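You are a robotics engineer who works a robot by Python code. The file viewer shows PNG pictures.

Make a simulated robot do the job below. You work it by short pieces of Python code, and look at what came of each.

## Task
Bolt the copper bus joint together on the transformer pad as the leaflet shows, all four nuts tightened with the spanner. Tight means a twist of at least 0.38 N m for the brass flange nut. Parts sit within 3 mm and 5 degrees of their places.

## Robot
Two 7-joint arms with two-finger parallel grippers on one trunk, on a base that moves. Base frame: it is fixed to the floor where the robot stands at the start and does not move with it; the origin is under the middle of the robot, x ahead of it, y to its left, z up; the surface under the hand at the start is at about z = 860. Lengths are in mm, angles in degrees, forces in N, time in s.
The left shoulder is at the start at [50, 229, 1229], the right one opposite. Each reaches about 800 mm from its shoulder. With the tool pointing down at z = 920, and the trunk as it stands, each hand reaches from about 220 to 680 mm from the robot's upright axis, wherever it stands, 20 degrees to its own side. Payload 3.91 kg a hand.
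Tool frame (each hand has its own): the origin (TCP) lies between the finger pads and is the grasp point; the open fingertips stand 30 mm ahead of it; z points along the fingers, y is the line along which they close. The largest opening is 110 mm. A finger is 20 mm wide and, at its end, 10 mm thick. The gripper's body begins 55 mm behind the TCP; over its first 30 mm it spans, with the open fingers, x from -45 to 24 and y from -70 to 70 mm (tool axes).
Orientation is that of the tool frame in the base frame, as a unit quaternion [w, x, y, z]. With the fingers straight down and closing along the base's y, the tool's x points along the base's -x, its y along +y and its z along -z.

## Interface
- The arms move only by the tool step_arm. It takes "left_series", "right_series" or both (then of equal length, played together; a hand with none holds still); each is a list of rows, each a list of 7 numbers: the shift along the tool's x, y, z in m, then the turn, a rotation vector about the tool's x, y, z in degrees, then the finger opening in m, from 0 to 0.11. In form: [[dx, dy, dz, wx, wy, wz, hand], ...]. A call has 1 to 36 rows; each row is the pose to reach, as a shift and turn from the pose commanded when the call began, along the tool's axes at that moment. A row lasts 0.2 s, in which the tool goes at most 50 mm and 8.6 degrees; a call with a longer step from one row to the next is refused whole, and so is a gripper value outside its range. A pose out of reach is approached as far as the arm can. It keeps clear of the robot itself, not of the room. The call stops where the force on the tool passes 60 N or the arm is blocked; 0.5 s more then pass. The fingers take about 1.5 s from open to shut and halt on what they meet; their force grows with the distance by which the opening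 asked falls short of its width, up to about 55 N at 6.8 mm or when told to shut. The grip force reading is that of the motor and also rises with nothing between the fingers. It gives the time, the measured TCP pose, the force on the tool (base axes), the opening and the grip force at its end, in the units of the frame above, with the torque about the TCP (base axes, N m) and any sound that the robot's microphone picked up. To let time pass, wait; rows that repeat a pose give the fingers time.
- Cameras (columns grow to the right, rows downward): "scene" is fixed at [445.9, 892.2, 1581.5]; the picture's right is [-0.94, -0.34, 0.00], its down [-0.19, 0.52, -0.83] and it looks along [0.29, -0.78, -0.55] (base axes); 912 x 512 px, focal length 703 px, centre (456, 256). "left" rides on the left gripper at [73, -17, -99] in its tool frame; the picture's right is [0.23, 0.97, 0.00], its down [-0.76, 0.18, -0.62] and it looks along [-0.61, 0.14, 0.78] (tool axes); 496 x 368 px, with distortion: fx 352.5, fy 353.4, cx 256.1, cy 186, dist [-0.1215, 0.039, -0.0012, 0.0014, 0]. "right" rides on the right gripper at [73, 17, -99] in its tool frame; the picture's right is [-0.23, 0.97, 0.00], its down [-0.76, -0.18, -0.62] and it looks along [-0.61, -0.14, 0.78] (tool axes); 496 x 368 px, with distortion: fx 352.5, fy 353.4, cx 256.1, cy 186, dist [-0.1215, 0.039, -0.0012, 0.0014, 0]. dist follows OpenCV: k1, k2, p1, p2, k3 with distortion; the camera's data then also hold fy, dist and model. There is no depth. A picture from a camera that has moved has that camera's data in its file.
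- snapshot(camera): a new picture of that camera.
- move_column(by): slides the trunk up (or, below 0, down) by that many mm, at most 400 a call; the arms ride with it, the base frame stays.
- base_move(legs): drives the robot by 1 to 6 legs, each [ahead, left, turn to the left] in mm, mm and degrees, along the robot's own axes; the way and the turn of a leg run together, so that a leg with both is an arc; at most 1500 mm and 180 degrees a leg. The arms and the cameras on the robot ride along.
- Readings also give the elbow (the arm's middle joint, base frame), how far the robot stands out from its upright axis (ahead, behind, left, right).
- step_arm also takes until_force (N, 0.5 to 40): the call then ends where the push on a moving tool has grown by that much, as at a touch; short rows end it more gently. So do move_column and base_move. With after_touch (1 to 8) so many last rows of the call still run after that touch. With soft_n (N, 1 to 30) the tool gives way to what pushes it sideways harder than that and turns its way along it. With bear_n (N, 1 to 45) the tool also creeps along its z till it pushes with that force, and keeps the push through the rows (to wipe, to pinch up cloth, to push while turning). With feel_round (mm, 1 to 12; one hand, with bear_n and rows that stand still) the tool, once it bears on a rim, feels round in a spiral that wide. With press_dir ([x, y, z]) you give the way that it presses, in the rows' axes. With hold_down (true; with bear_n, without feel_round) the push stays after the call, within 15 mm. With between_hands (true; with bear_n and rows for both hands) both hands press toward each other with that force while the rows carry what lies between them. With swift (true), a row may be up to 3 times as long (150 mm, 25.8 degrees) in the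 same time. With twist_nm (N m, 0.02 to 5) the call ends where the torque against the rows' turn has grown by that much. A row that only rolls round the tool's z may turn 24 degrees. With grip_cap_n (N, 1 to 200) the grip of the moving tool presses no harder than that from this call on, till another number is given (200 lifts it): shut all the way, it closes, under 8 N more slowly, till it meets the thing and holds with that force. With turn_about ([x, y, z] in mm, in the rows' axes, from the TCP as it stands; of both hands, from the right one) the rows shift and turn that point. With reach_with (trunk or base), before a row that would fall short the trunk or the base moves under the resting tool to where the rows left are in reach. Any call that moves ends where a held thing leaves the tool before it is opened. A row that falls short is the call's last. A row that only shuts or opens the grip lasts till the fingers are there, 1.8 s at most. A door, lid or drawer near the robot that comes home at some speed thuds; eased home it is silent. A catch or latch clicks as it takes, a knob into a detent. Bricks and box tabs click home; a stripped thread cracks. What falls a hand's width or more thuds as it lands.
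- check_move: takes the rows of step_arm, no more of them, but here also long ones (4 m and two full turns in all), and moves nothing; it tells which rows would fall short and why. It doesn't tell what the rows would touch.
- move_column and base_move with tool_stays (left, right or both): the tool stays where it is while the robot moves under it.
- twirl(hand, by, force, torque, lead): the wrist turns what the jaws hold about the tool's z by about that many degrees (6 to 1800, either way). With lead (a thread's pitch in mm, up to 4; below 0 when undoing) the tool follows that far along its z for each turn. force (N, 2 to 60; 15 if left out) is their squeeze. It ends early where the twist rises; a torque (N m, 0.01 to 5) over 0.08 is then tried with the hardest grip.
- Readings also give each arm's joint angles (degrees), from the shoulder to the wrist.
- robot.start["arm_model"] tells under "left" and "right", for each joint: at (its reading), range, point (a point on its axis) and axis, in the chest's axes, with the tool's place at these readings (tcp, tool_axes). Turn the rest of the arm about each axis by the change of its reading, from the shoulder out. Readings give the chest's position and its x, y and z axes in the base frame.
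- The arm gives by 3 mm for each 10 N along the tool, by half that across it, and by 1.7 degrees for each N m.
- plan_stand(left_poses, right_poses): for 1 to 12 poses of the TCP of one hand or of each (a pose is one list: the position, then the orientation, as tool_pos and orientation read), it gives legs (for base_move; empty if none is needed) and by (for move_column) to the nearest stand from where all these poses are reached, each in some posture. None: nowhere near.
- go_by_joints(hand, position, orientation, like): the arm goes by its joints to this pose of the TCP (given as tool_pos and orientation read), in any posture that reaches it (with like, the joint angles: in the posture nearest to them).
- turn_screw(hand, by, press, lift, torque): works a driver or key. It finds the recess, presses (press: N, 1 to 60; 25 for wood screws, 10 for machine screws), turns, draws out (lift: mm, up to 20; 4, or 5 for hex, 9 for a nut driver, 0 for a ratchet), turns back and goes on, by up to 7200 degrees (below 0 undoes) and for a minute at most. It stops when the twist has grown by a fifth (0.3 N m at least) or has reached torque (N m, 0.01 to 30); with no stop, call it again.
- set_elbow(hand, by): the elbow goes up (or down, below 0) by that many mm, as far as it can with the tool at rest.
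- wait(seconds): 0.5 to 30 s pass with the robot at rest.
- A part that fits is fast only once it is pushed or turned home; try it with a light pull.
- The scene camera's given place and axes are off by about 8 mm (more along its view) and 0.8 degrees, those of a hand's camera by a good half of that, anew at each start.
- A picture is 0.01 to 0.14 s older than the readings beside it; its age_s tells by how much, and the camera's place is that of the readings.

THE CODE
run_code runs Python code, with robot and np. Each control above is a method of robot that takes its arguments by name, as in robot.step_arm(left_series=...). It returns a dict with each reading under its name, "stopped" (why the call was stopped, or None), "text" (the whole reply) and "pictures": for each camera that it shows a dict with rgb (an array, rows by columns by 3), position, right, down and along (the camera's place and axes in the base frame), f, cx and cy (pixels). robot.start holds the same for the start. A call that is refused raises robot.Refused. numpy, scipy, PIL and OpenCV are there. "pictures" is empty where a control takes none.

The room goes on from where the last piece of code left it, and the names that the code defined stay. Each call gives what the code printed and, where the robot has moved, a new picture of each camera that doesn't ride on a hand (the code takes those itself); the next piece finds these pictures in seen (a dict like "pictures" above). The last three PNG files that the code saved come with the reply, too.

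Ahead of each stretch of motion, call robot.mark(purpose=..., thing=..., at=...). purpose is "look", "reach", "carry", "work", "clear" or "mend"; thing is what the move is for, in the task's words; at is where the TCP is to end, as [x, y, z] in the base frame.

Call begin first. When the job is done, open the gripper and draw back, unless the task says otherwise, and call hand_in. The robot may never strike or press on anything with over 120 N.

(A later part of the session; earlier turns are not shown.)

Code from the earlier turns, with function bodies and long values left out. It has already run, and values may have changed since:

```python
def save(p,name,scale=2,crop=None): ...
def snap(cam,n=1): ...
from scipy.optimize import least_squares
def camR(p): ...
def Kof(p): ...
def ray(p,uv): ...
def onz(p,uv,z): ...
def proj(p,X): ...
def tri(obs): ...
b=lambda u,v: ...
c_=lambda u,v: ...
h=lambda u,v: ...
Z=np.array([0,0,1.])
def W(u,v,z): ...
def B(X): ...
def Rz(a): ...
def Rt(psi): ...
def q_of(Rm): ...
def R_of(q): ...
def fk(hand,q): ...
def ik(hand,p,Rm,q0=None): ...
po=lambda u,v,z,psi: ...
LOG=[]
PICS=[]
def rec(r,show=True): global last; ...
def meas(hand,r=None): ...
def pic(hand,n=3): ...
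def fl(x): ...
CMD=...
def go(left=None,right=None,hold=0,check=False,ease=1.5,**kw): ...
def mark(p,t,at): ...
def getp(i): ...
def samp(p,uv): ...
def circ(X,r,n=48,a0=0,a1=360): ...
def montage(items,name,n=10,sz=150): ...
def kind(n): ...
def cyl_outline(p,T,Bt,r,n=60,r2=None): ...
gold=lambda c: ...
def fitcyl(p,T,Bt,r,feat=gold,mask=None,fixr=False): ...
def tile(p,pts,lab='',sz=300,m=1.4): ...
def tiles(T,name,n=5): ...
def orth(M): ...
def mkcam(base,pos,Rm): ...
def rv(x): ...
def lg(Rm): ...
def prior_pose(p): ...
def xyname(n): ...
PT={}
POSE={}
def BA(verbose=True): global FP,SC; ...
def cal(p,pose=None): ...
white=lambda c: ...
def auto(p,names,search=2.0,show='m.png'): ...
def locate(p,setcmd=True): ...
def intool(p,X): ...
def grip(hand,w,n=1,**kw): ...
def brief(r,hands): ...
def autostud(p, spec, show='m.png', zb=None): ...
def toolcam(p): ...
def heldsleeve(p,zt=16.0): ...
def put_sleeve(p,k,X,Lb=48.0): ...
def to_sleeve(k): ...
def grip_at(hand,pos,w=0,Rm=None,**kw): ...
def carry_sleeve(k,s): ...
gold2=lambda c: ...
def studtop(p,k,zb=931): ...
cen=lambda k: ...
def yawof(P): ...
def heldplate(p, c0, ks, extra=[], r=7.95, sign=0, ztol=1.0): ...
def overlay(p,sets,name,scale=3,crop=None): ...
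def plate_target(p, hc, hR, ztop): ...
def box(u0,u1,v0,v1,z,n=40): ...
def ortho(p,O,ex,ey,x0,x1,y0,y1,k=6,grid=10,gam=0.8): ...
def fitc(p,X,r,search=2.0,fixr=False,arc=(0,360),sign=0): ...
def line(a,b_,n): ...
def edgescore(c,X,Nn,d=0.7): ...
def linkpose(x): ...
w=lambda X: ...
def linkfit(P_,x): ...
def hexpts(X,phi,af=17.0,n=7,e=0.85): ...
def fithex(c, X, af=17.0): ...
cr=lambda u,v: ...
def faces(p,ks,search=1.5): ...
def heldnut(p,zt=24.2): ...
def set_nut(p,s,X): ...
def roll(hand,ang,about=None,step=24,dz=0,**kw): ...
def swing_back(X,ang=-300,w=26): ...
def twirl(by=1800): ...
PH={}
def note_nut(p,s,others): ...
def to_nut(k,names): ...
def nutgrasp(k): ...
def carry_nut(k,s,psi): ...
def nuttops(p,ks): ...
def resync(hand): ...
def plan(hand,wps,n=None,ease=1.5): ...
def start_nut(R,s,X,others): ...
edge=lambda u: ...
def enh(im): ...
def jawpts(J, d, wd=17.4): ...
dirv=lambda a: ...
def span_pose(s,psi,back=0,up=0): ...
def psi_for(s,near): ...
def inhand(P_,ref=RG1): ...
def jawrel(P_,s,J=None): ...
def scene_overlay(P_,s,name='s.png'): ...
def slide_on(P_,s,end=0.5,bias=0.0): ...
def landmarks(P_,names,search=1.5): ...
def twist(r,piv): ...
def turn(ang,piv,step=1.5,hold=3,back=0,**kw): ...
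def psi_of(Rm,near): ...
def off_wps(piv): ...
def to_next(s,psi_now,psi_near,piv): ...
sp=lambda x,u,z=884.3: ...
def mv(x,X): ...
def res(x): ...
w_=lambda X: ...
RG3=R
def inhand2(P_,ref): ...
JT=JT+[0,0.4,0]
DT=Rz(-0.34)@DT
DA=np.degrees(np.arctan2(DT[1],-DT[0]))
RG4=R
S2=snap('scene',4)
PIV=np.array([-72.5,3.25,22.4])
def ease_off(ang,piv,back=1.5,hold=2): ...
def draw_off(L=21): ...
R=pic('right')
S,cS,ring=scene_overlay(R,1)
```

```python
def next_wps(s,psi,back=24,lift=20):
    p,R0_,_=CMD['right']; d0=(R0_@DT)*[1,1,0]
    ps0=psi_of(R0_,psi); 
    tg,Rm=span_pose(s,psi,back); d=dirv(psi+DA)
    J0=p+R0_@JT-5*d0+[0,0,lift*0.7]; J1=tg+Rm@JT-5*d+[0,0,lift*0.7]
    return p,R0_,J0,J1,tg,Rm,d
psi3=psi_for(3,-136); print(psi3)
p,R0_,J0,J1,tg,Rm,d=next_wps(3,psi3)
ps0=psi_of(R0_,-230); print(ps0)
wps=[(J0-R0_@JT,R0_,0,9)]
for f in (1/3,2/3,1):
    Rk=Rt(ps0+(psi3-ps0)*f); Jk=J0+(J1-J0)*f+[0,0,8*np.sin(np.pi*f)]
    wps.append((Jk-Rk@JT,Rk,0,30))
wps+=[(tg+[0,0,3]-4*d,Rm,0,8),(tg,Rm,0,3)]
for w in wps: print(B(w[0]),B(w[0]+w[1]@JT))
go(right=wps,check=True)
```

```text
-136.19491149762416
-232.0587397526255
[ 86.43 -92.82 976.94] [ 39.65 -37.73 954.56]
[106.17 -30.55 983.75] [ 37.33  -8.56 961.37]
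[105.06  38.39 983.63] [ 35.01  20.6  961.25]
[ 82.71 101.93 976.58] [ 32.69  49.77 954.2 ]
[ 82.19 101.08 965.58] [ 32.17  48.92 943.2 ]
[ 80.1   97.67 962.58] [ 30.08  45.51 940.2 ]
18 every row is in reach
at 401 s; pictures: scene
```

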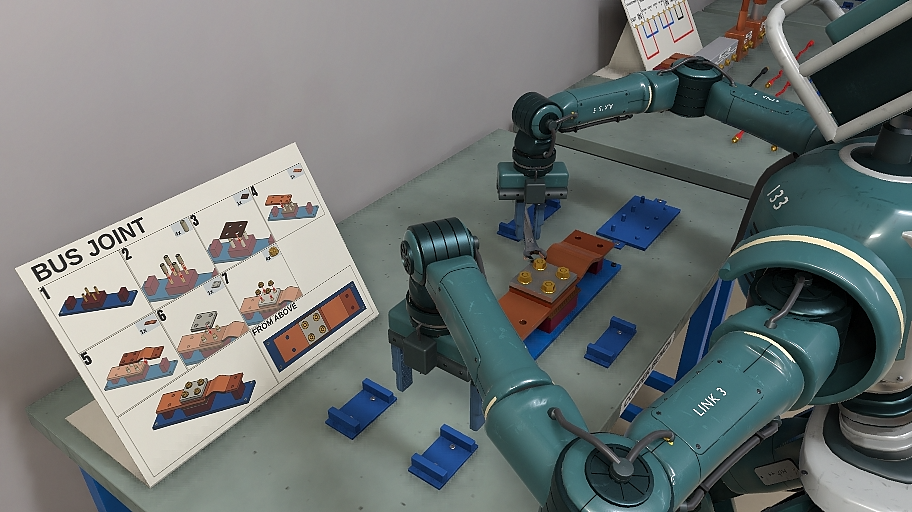

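```python
def back_px(c,px,z):
    s=least_squares(lambda x:proj(c,W(x[0],x[1],z))-px,[100,100]); return s.x
a=back_px(cS,np.array([378,313]),860); b=back_px(cS,np.array([151,485]),860); print('leaflet foot',a,b)
tail=B(tg+Rm@np.array([130,0,22])); print('tail',tail)
if np.linalg.norm(a-tail[:2])>60:
    mark('carry','spanner to the next flange nut',tg)
    r=go(right=wps)
    R=pic('right'); save(R,'r.png',2)
    c=cal(R); print({n:proj(c,PT[n]).round() for n in PT if n[:2] in('bw','sc','rs')})
    S,cS,ring=scene_overlay(R,3)
```

```text
leaflet foot [211.17 155.16] [212.98 575.83]
tail [173.92 187.65 940.58]
at 401 s; pictures: none, as the robot has not moved
```

```python
s=least_squares(lambda x:proj(cS,W(x[0],155.2,x[1]))-np.array([296,143]),[300,1000]); print('top right',s.x,s.fun)
s2=least_squares(lambda x:proj(cS,W(x[0],575.8,x[1]))-np.array([15,268]),[300,1000]); print('top left',s2.x)
for z in (937,960): print('face u at',z,211+(s.x[0]-211)*(z-860)/(s.x[1]-860))
for k in range(len(wps)-1):
    for f in (0,.25,.5,.75):
        pa,Ra=wps[k][:2]; pb,Rb=wps[k+1][:2]; ps=psi_of(Ra,-180)*(1-f)+f*psi_of(Rb,-180)
        print(B(pa*(1-f)+pb*f+Rt(ps)@np.array([128,0,22])).round(),end=' ')
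```

```text
top right [ 357.   1120.88] [-0. -0.]
top left [ 365.39 1120.32]
face u at 937 254.0921323928585
face u at 960 266.96380830241367
[ 165. -194.  955.] [ 183. -166.  957.] [ 200. -137.  958.] [ 214. -106.  960.] [226. -75. 962.] [231. -40. 962.] [233.  -5. 962.] [233.  30. 962.] [230.  65. 962.] [220.  98. 960.] [207. 130. 958.] [192. 161. 956.] [175. 191. 955.] [175. 190. 952.] [175. 190. 949.] [175. 190. 946.] [175. 190. 944.] [174. 189. 943.] [174. 188. 942.] [173. 187. 941.]
at 401 s; pictures: none, as the robot has not moved
```

```python
mark('carry','spanner to the next flange nut',tg)
r=go(right=wps)
R=pic('right'); save(R,'r.png',2)
c=cal(R); print({n:proj(c,PT[n]).round() for n in PT if n[:2] in('bw','sc','rs')})
S,cS,ring=scene_overlay(R,3)
```

```text
t404.6 right B[ 79.78  97.09 963.5 ] d[-0.32 -0.58  0.92] dR[-0.06 -0.25 -0.35] F[0.0, 0.1, -0.2] T[-0.03, 0.01, 0.02] w17.6 g55.5 q[94, -22, -91, 38, -86, 91, 16] ch1128.2
{'sc0': array([432., 311.]), 'sc1': array([494., 270.]), 'sc2': array([ 99., 180.]), 'sc3': array([134.,  88.]), 'rs0': array([258., 307.]), 'rs1': array([206., 290.]), 'bw0': array([502.,  46.]), 'bw1': array([385., -55.])}
jaw: back 23.39 side -0.89 z 940.74 angle off -0.3
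at 405 s; pictures: scene, r.png, s.png
```

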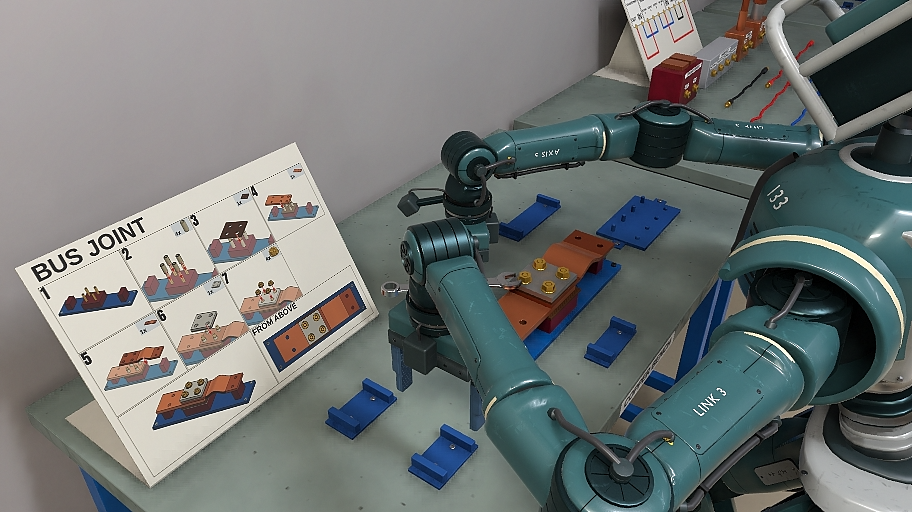

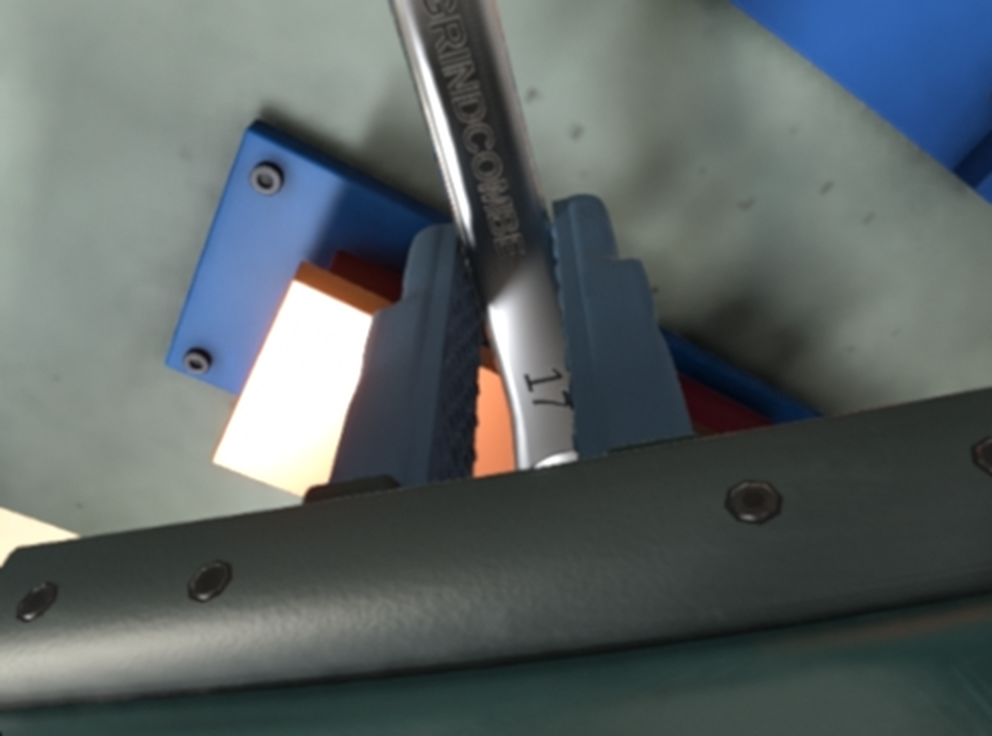

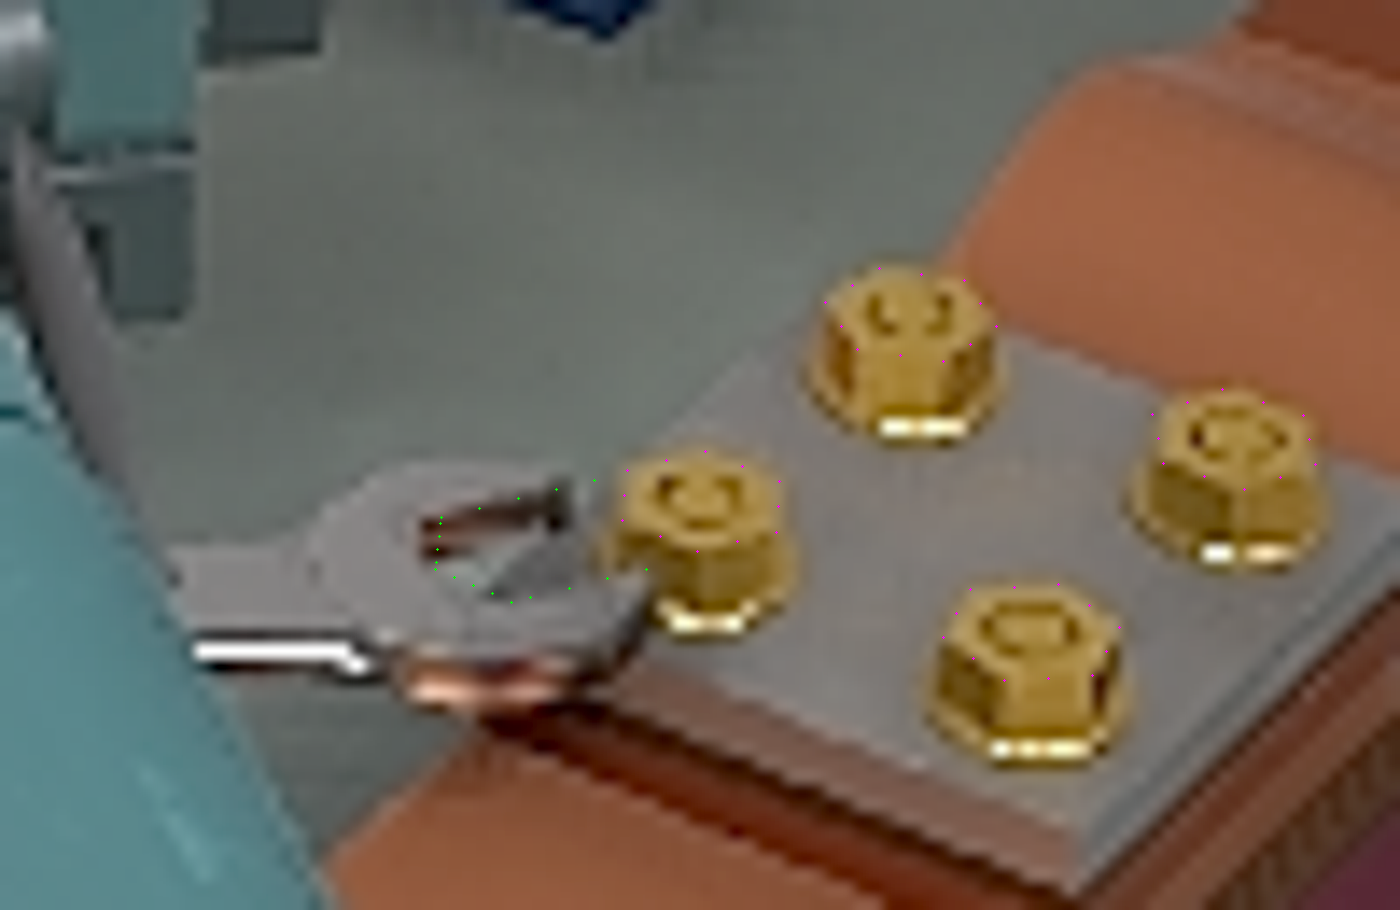

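```python
landmarks(R,['sc2','sc3']); locate(R,True); inhand(R,RG4); S,cS,ring=scene_overlay(R,3)
```

```text
located [ 79.16  97.09 963.45] vs cmd [-0.94 -0.58  0.87] [-0.11 -0.26 -0.31] res [ 0.2  0.3 -0.   0.  -0.3 -0.3  0.2 -0.   0.1  0.1]
in hand: shifts [-1.12 -1.83  0.63  0.14  0.31  0.91] turn about tool z -1.77, jaw dy 1.55
jaw: back 23.13 side -0.90 z 940.86 angle off -0.3
at 405 s; pictures: s.png
```

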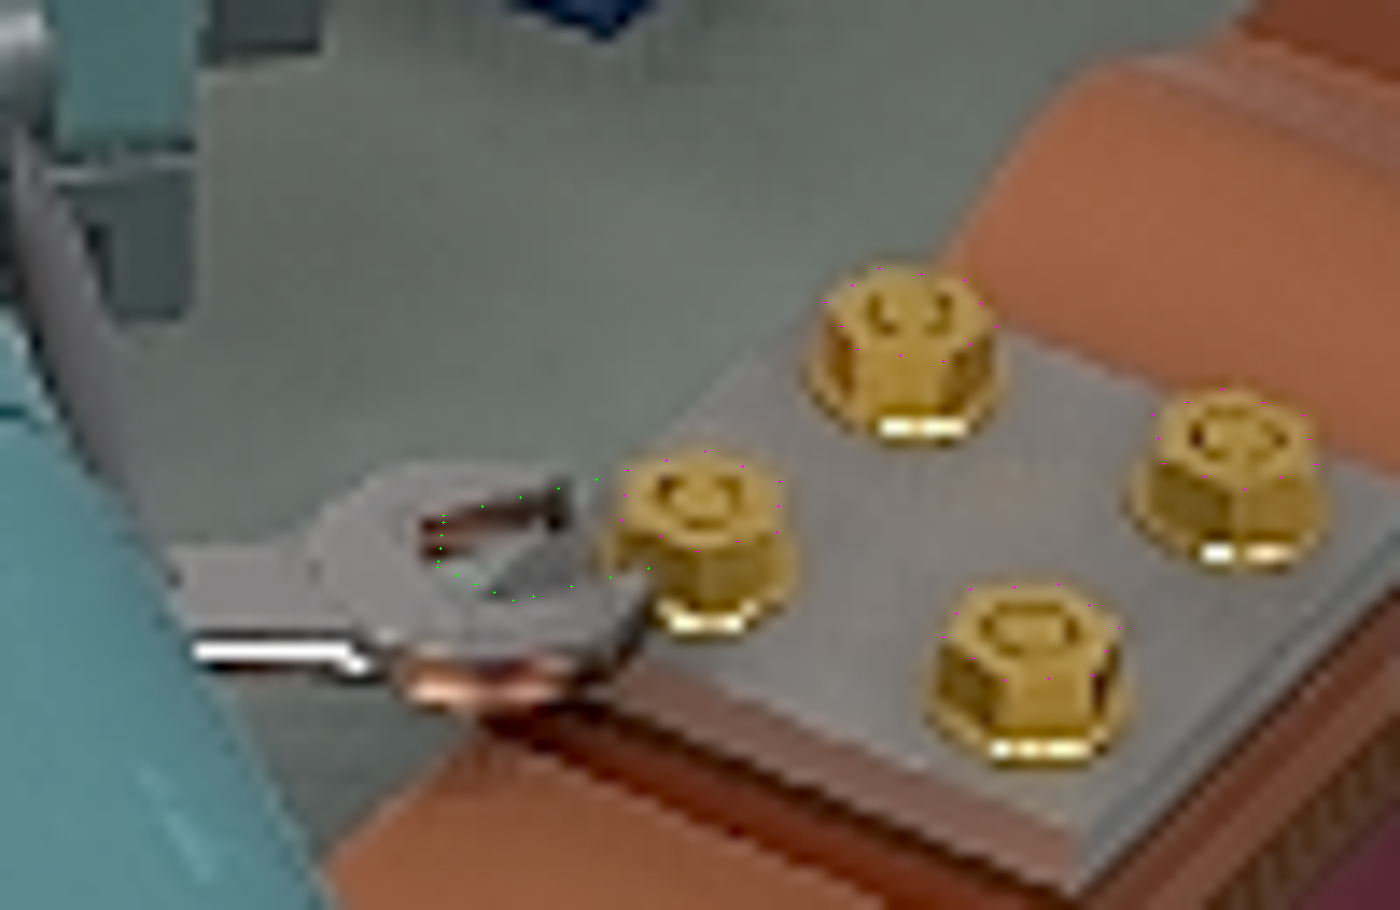

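```python
def rect(Q,z=-21.7,x0=-45,x1=50,y0=-15,y1=15,st=.125):
    return samp(Q,proj(toolcam(Q),np.stack(np.meshgrid(np.arange(x0,x1,st),np.arange(y0,y1,st),[z]),-1)[:,:,0]))
Rprev=PICS[-2]
ims=[rect(Q,-19.4) for Q in (RG3,RG4,Rprev,R)]
from PIL import Image
im=np.concatenate(ims,0); Image.fromarray(np.clip(im,0,255).astype(np.uint8)).resize((im.shape[1]*3//2,im.shape[0]*3//2)).save('a.png')
```

```text
at 405 s; pictures: a.png
```

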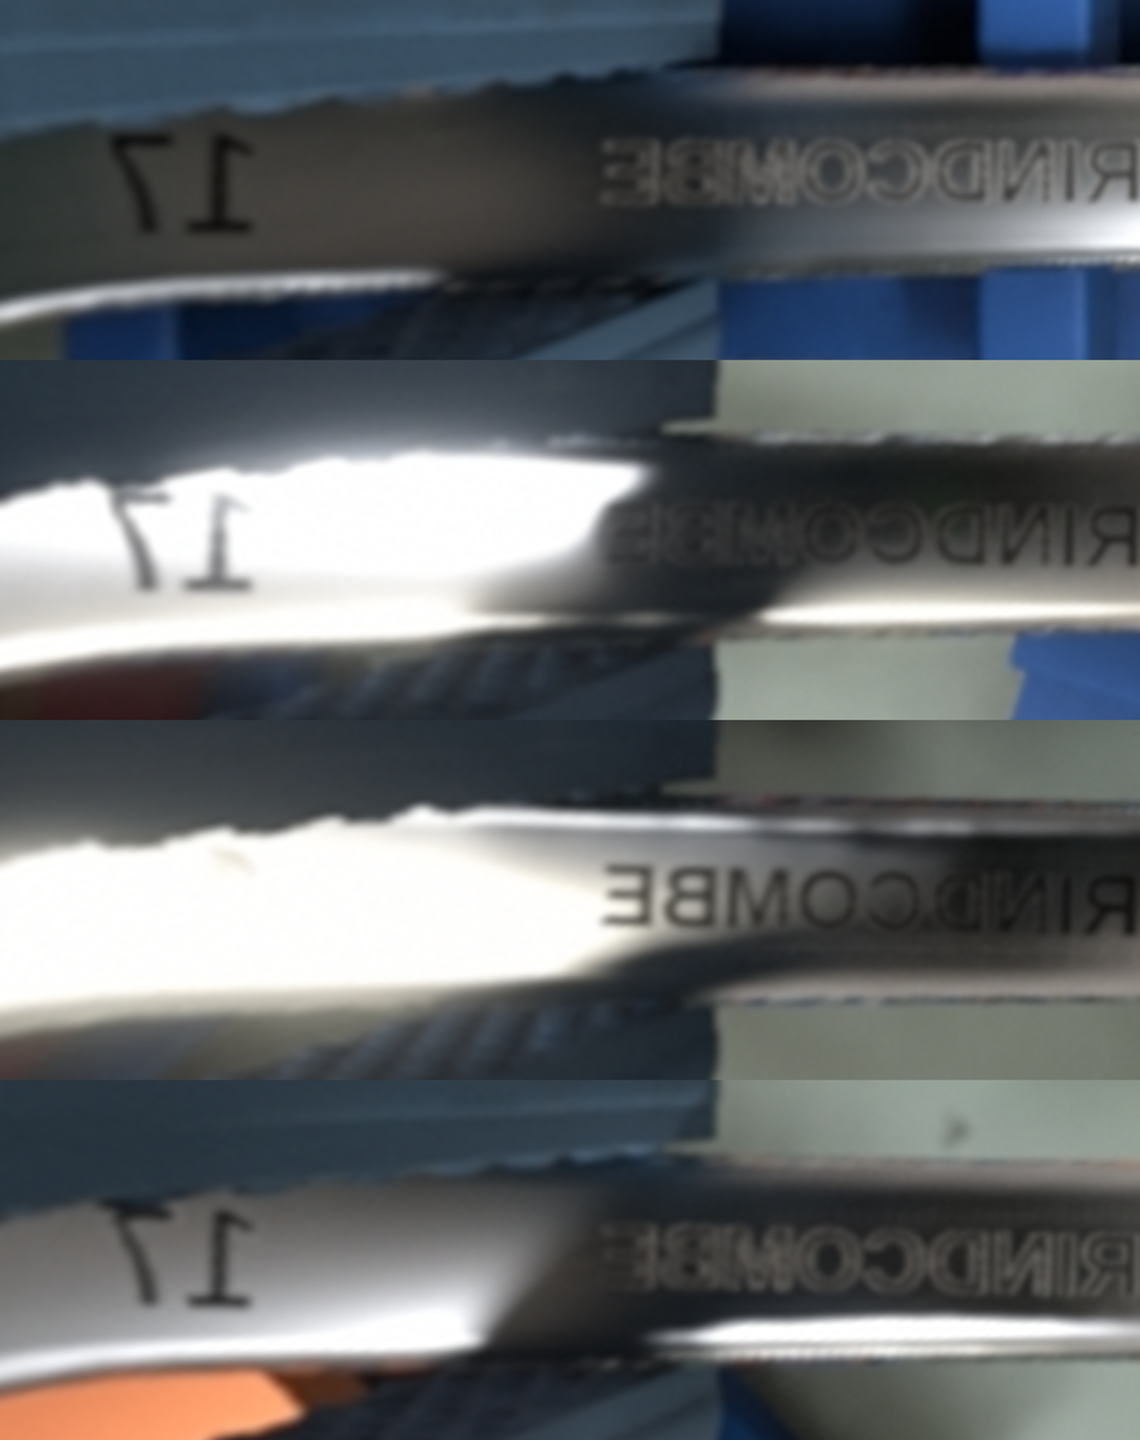

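```python
print(DT)
JT=np.array([-72.5,3.9,22.4]); DT=Rz(-0.68)@DT; DA=np.degrees(np.arctan2(DT[1],-DT[0])); print(DT,DA)
RG5=R
S,cS,ring=scene_overlay(R,3)
```

```text
[-0.97  0.25  0.  ]
[-0.96  0.27  0.  ] 15.378739752625496
jaw: back 22.63 side 0.15 z 940.84 angle off 0.4
at 405 s; pictures: s.png
```

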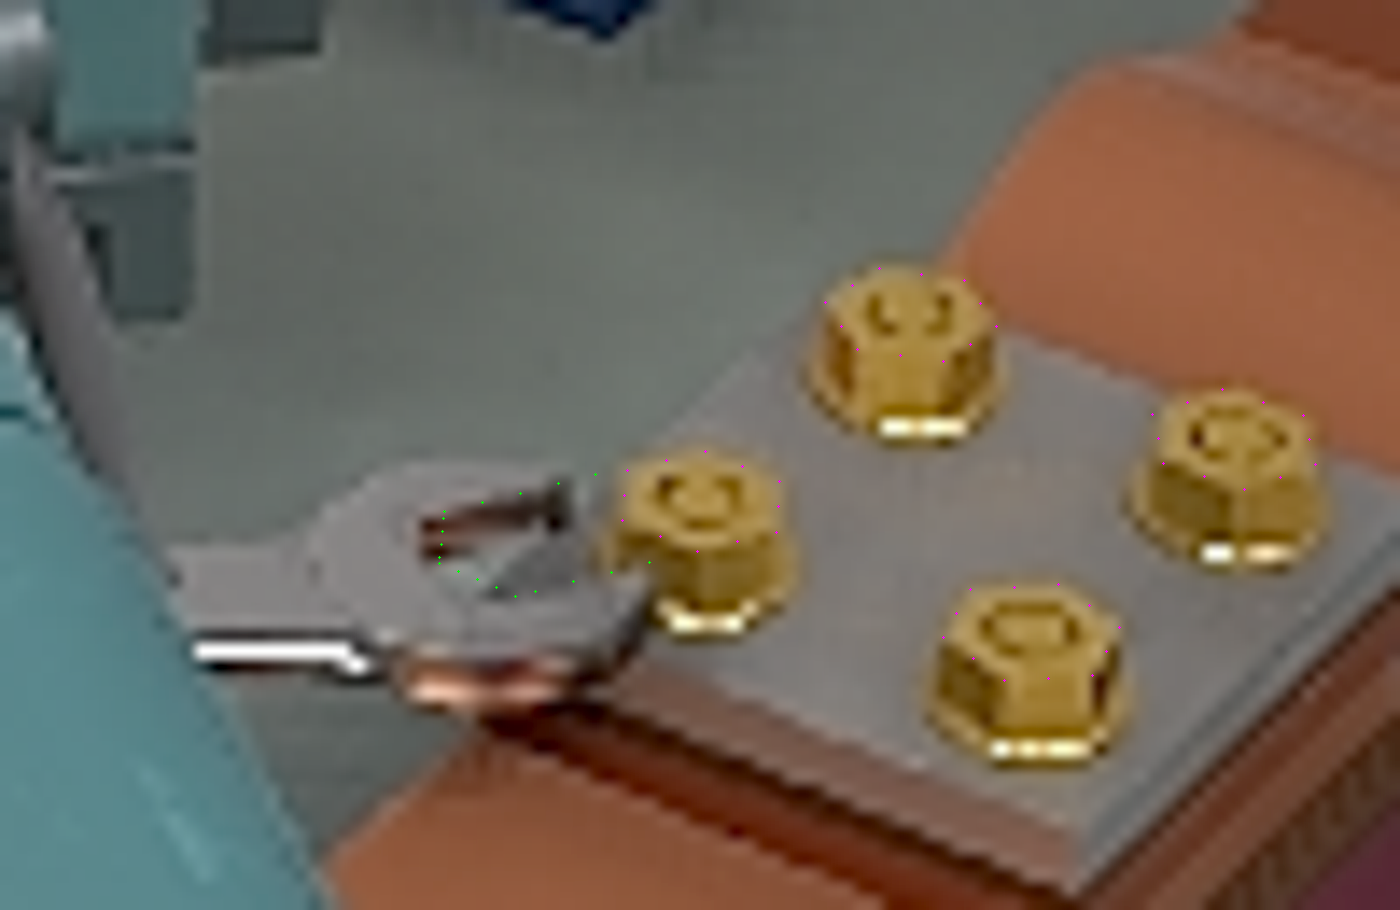

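```python
r=slide_on(R,3,end=0.2)
R=pic('right'); save(R,'r.png',2)
landmarks(R,['sc2','sc3']); locate(R,False); inhand(R,RG5)
S,cS,ring=scene_overlay(R,3)
print(intool(R,PT['ntp3']),(PT['ntp3']-CMD['right'][0])@CMD['right'][1])
```

```text
jaw: back 22.63 side 0.15 z 940.84 angle off 0.4
t406.1 right B[ 76.32  94.24 963.7 ] d[ 8.88 16.28  0.89] dR[ 0.25 -0.53 -0.1 ] F[3.2, 1.3, -1.2] T[0.08, -0.1, -0.02] w17.6 g54.6 q[94, -20, -91, 42, -86, 90, 17] ch1128.2
   >> stopped in row 5 (right hand): the force on the tool changed by as much as was asked; the commanded pose now lies on the row's line, as far along as the tool got {'stopped in row 5 (right hand)': "the force on the tool changed by as much as was asked; the commanded pose now lies on the row's line, as far along as the tool got"}
   (CMD position reset to the reading)
force along -3.2 side 1.2
located [ 76.69  94.33 963.69] vs cmd [ 0.37  0.08 -0.01] [ 0.24 -0.49 -0.01] res [ 0.4  0.2 -0.5  0.3 -0.6  0.1  0.3  0.1  0.1  0.2]
in hand: shifts [0.01 0.05 0.99 0.   0.   1.  ] turn about tool z 0.04, jaw dy -0.03
jaw: back 19.04 side -0.12 z 940.61 angle off 0.7
[-90.83   9.07  19.27] [-90.32   9.25  20.14]
at 406 s; pictures: scene, r.png, s.png
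```

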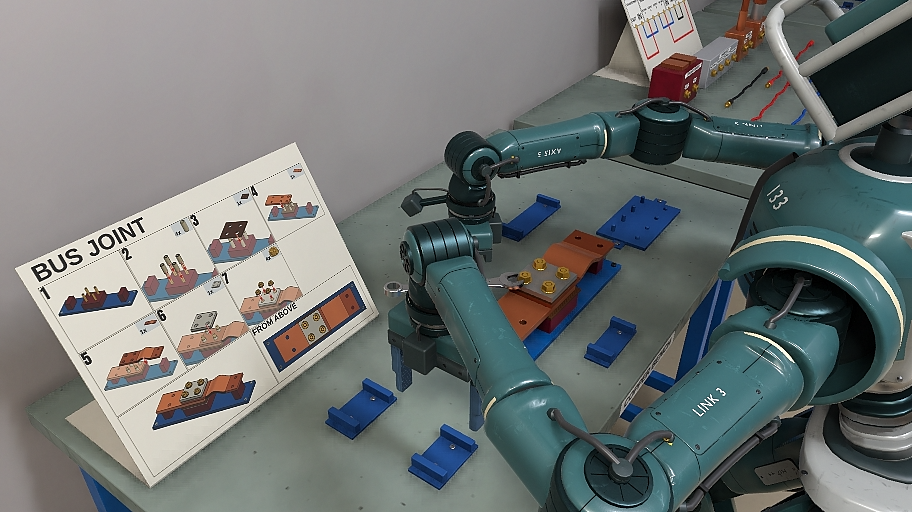

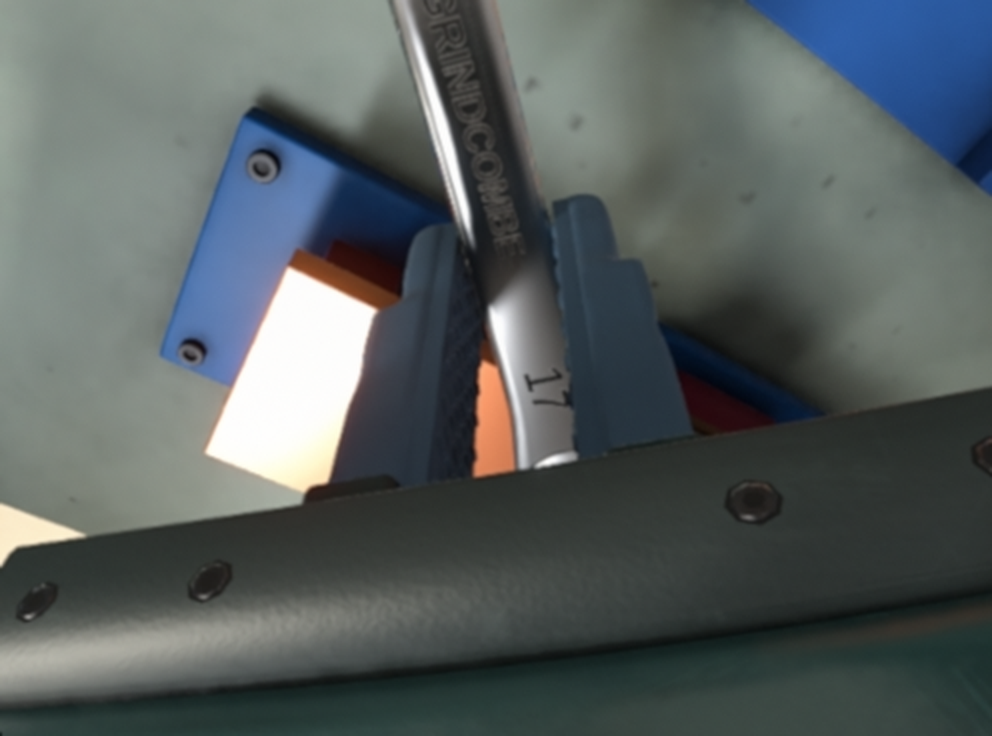

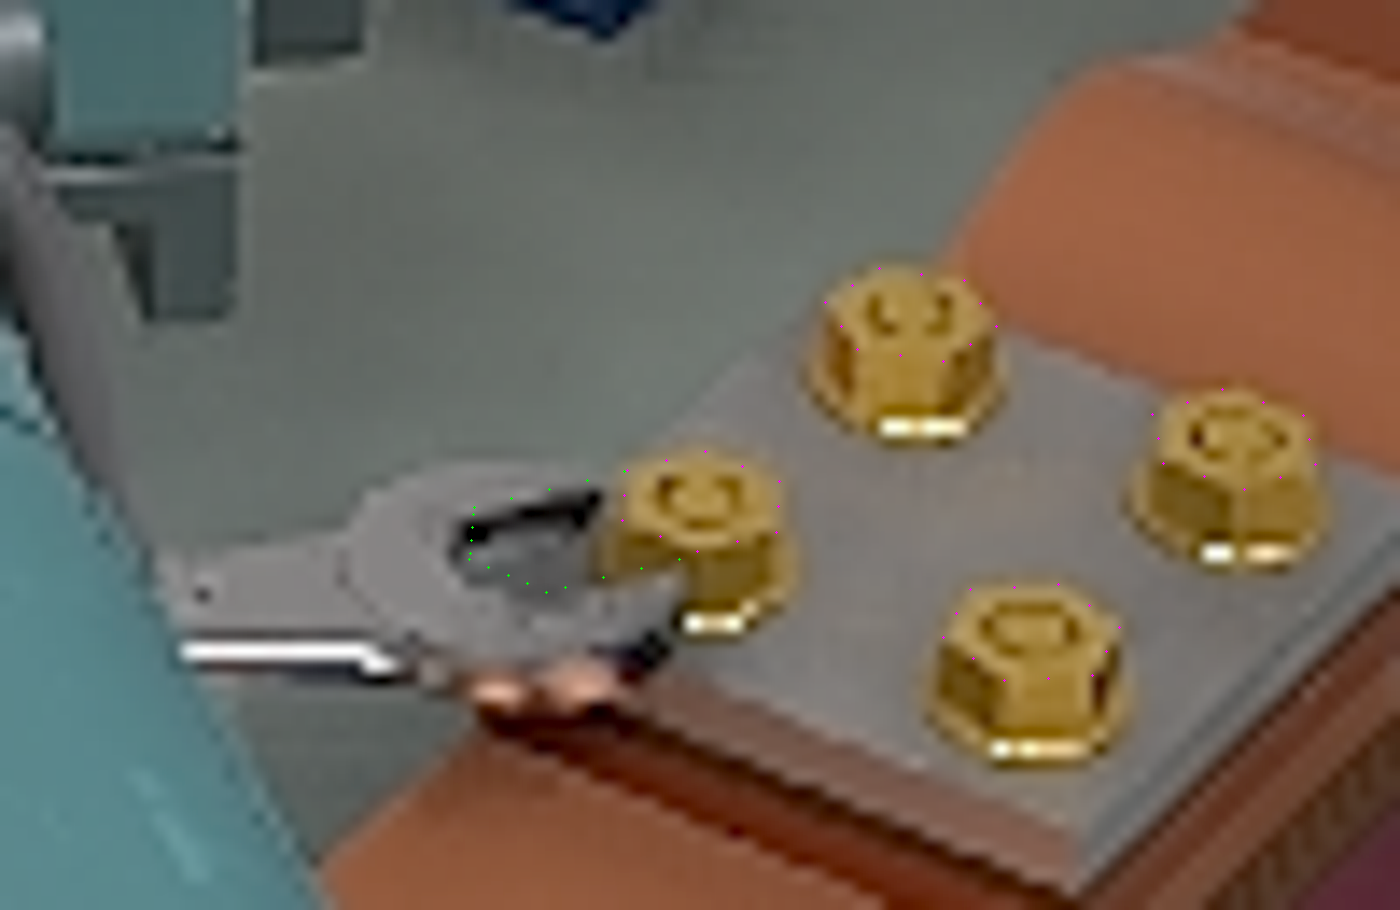

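```python
x=robot.snapshot(camera='scene'); print(x['text'][:800])
S=snap('scene',16); q=proj(cS,PT['ntp3']).round().astype(int)
save(S,'s.png',24,(q[0]-32,q[1]-12,q[0]+14,q[1]+20))
```

```text
taken
at 406 s; pictures: s.png
```

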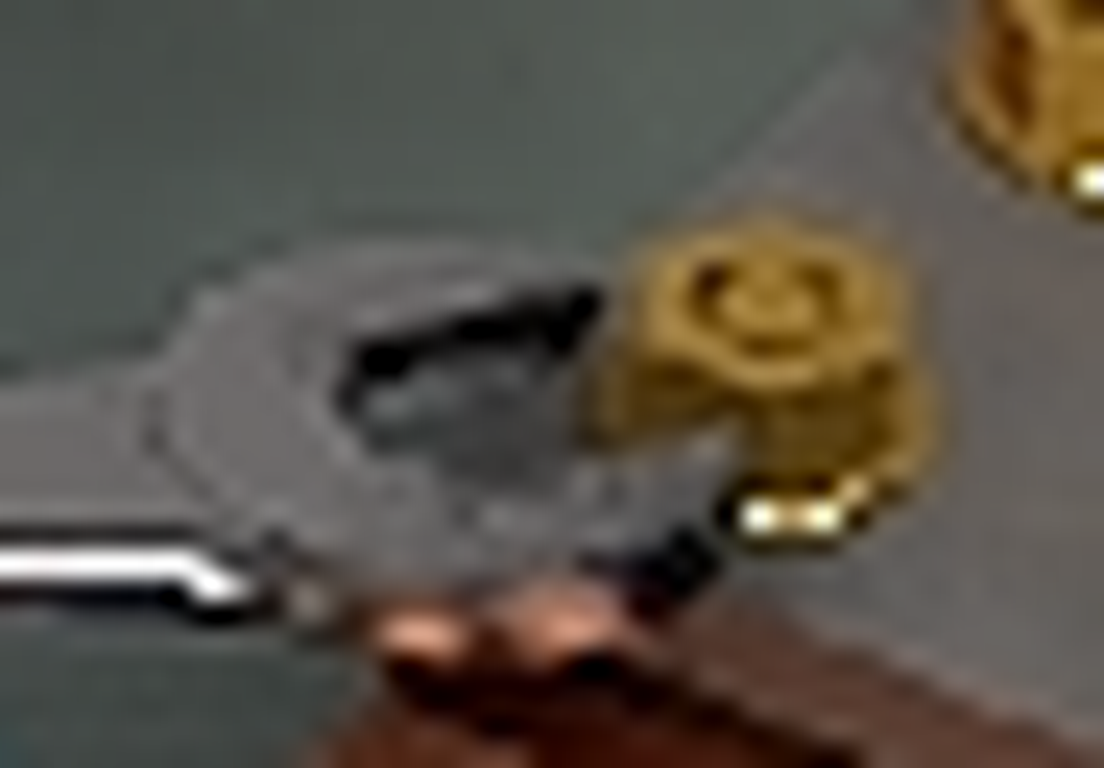

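```python
from PIL import ImageDraw
def jawview(Sx,P_,s,zoff=3,J=None,D=None,ph=None,sc=14):
    cX=cal(Sx); tp,tR=POSE.get(P_['id']) or prior_pose(P_); Jw=tp+tR@(JT if J is None else J); d=tR@(DT if D is None else D); d=d*[1,1,0]; n=np.cross(Z,d)
    a=np.arange(-25,42,1/sc); b=np.arange(24,-24,-1/sc); A,Bq=np.meshgrid(a,b)
    X=Jw+[0,0,zoff]+A[...,None]*d+Bq[...,None]*n
    im=Image.fromarray(np.clip(samp(Sx,proj(cX,X))*1.35,0,255).astype(np.uint8)); dr=ImageDraw.Draw(im)
    f=lambda P:[(((x-Jw)@d+25)*sc,(24-(x-Jw)@n)*sc) for x in P]
    dr.line(f(jawpts(Jw,d)),fill=(0,255,0))
    N=PT[f'ntp{s}']; ph=PH[s] if ph is None else ph
    dr.line(f([N+9.815*dirv(ph+30+60*k) for k in range(7)]),fill=(255,0,255))
    return np.array(im)
im=np.concatenate([jawview(S2,PICS[79],1,J=np.array([-72.5,3.1,22.4]),D=Rz(.68)@DT,ph=26.8),jawview(S,R,3)],0); Image.fromarray(im).save('a.png')
print([B(PT[f'ntp{k}']) for k in range(4)])
```

```text
[array([-24.55, -20.65, 943.56]), array([ 17.26, -21.03, 943.56]), array([-24.39,  25.2 , 943.56]), array([ 17.54,  25.04, 943.56])]
at 406 s; pictures: a.png
```

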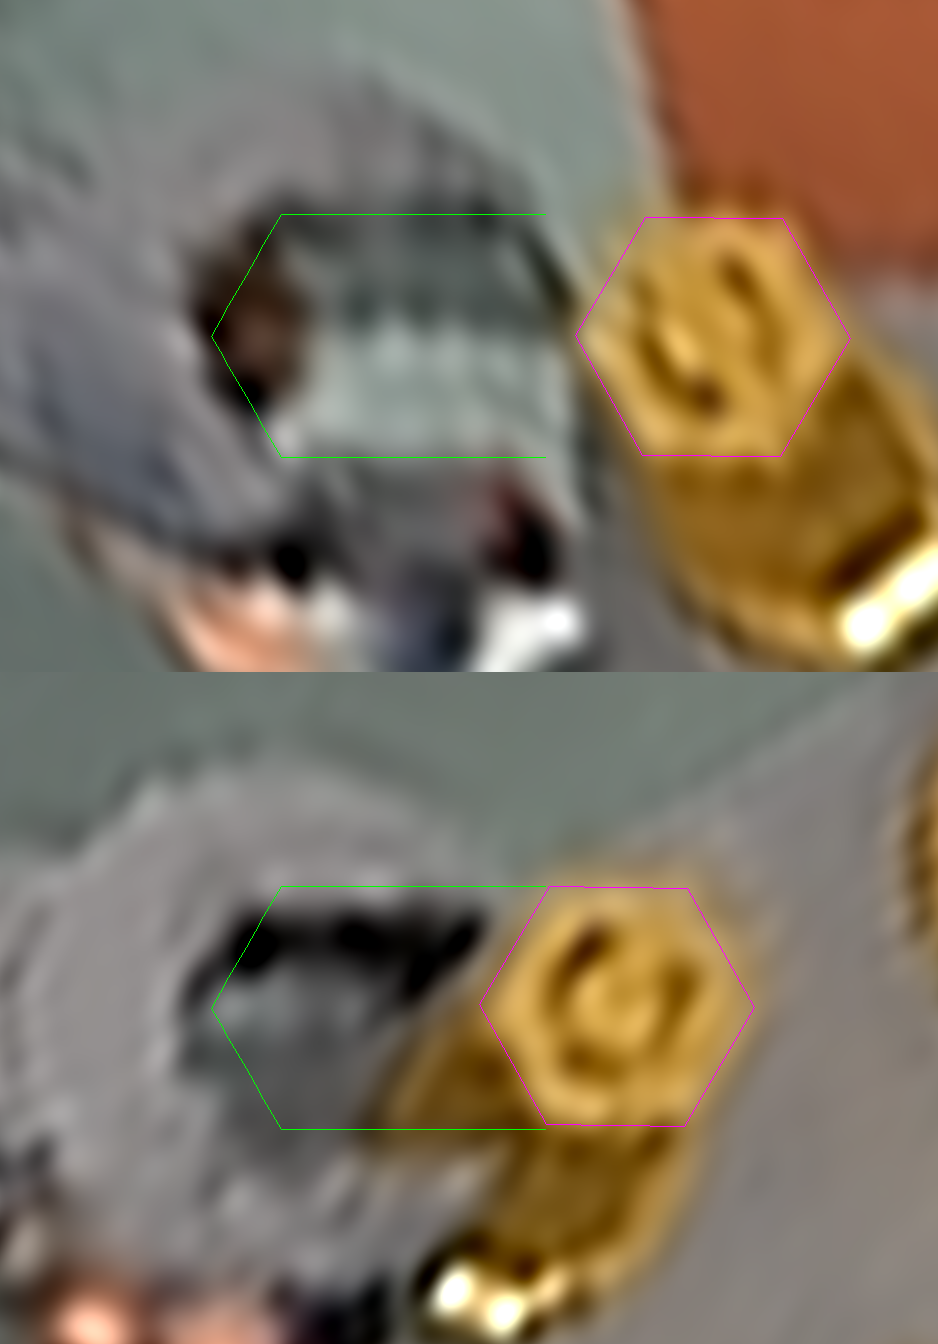

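```python
def ringview(Sx,P_,sc=14,C=np.array([118,0,20.])):
    cX=cal(Sx); tp,tR=POSE.get(P_['id']) or prior_pose(P_); Cw=tp+tR@C; d=-tR[:,0]*[1,1,0]; n=np.cross(Z,d)
    a=np.arange(-25,25,1/sc); b=np.arange(25,-25,-1/sc); A,Bq=np.meshgrid(a,b)
    im=Image.fromarray(np.clip(samp(Sx,proj(cX,Cw+A[...,None]*d+Bq[...,None]*n))*1.2,0,255).astype(np.uint8)); dr=ImageDraw.Draw(im)
    for rr in (9.3,13): dr.ellipse([(25-rr)*sc,(25-rr)*sc,(25+rr)*sc,(25+rr)*sc],outline=(0,255,0))
    v=np.array(cX['position'])-Cw; v=v/v[2]; dr.line([(25*sc,25*sc),((25+3*v@d)*sc,(25-3*v@n)*sc)],fill=(255,0,0)); print('1 mm lower shifts by',v@d,v@n)
    return np.array(im)
im=np.concatenate([ringview(S2,PICS[79]),ringview(S,R)],1); Image.fromarray(im).save('a.png')
```

```text
1 mm lower shifts by 1.3941466607424855 -1.0570626429143903
1 mm lower shifts by -0.04796625928936227 -1.37274033156594
at 406 s; pictures: a.png
```

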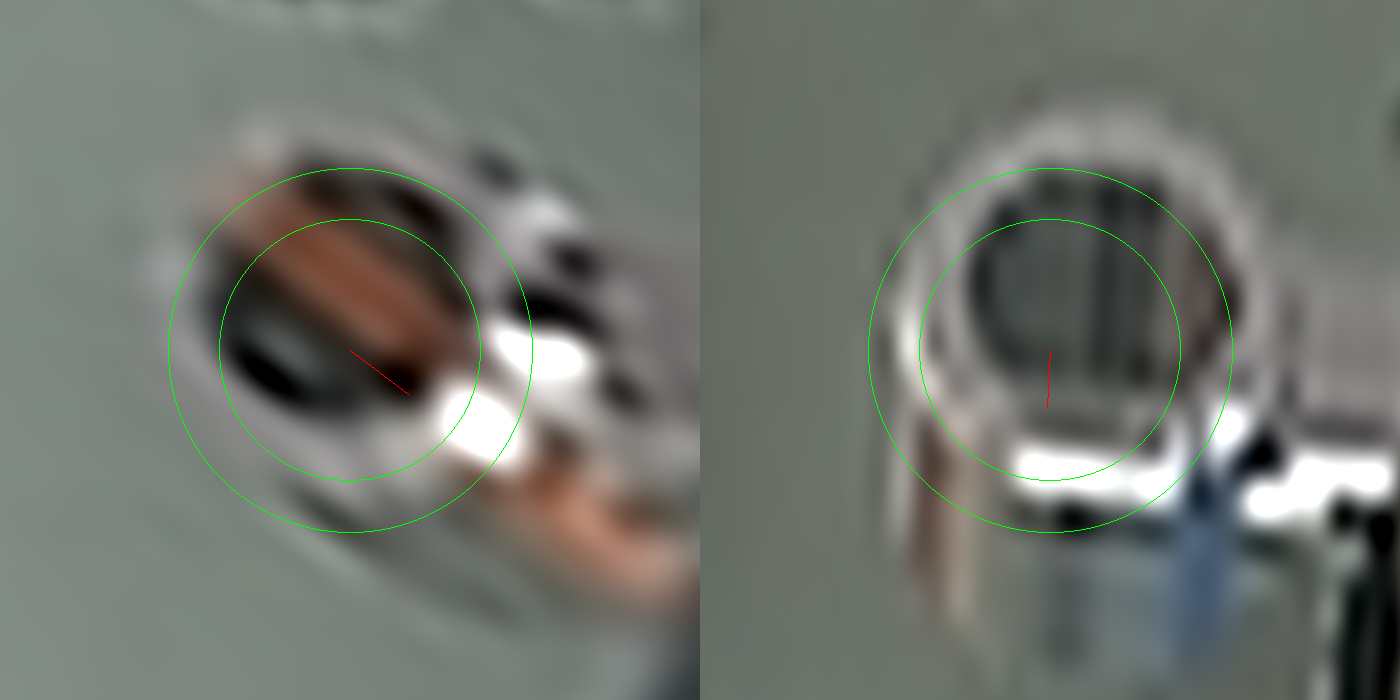

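```python
JT=np.array([-72.6,3.7,23.3]); ZJ=941.0
def slide_on2(P_,s,end=0.3,bias=0.0,bk=1.5):
    Jw,d=jawrel(P_,s); d=d*[1,1,0]; n=np.cross(Z,d); e=Jw-PT[f'ntp{s}']; p=CMD['right'][0]
    corr=-(e@n-bias)*n+[0,0,ZJ-Jw[2]]; L_=-e@d-end; tg=p+corr+L_*d; print('corr',corr@n,corr[2])
    mark('mend','spanner onto the flange nut',tg)
    r=go(right=[(p-bk*d+.3*corr,None,0,1.5),(p-bk*d+corr,None,0,1.),(p+corr+6*d,None,0,2.2),(tg,None,0,3)],ease=1,until_force=7)
    F=np.array(r['right_force']); print('force along %.1f side %.1f'%(F@d,F@n)); return r
locate(R,True)
r=slide_on2(R,3,end=0.6)
R=pic('right'); save(R,'r.png',2)
landmarks(R,['sc2','sc3']); locate(R,False); inhand(R,RG5)
S,cS,ring=scene_overlay(R,3)
Image.fromarray(jawview(S,R,3)).save('a.png')
print(intool(R,PT['ntp3']),(PT['ntp3']-CMD['right'][0])@CMD['right'][1])
```

```text
located [ 76.69  94.33 963.69] vs cmd [ 0.37  0.08 -0.01] [ 0.24 -0.49 -0.01] res [ 0.4  0.2 -0.5  0.3 -0.6  0.1  0.3  0.1  0.1  0.2]
jaw: back 19.00 side -0.33 z 939.71 angle off 0.7
corr 0.33478322749782896 1.2928550059289137
t408.6 right B[ 67.22  78.67 964.7 ] d[-0.31  0.35 -0.28] dR[ 0.14 -0.08 -0.13] F[-0.2, 0.6, -0.5] T[0.01, 0.05, -0.07] w17.6 g55.3 q[94, -15, -91, 50, -86, 91, 21] ch1128.2
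force along -0.3 side -0.6
located [ 66.96  78.53 963.78] vs cmd [-0.57  0.21 -1.2 ] [ 0.09 -0.04 -0.03] res [ 0.4  0.5 -0.  -0.1 -0.4 -0.6  0.1 -0.1  0.1  0.2]
in hand: shifts [ 0.01  0.06  0.99  0.   -0.01  1.  ] turn about tool z 0.05, jaw dy -0.05
jaw: back 0.31 side -0.70 z 940.38 angle off 0.6
[-72.72   4.45  20.11] [-72.96   3.85  21.42]
at 409 s; pictures: scene, r.png, s.png, a.png
```

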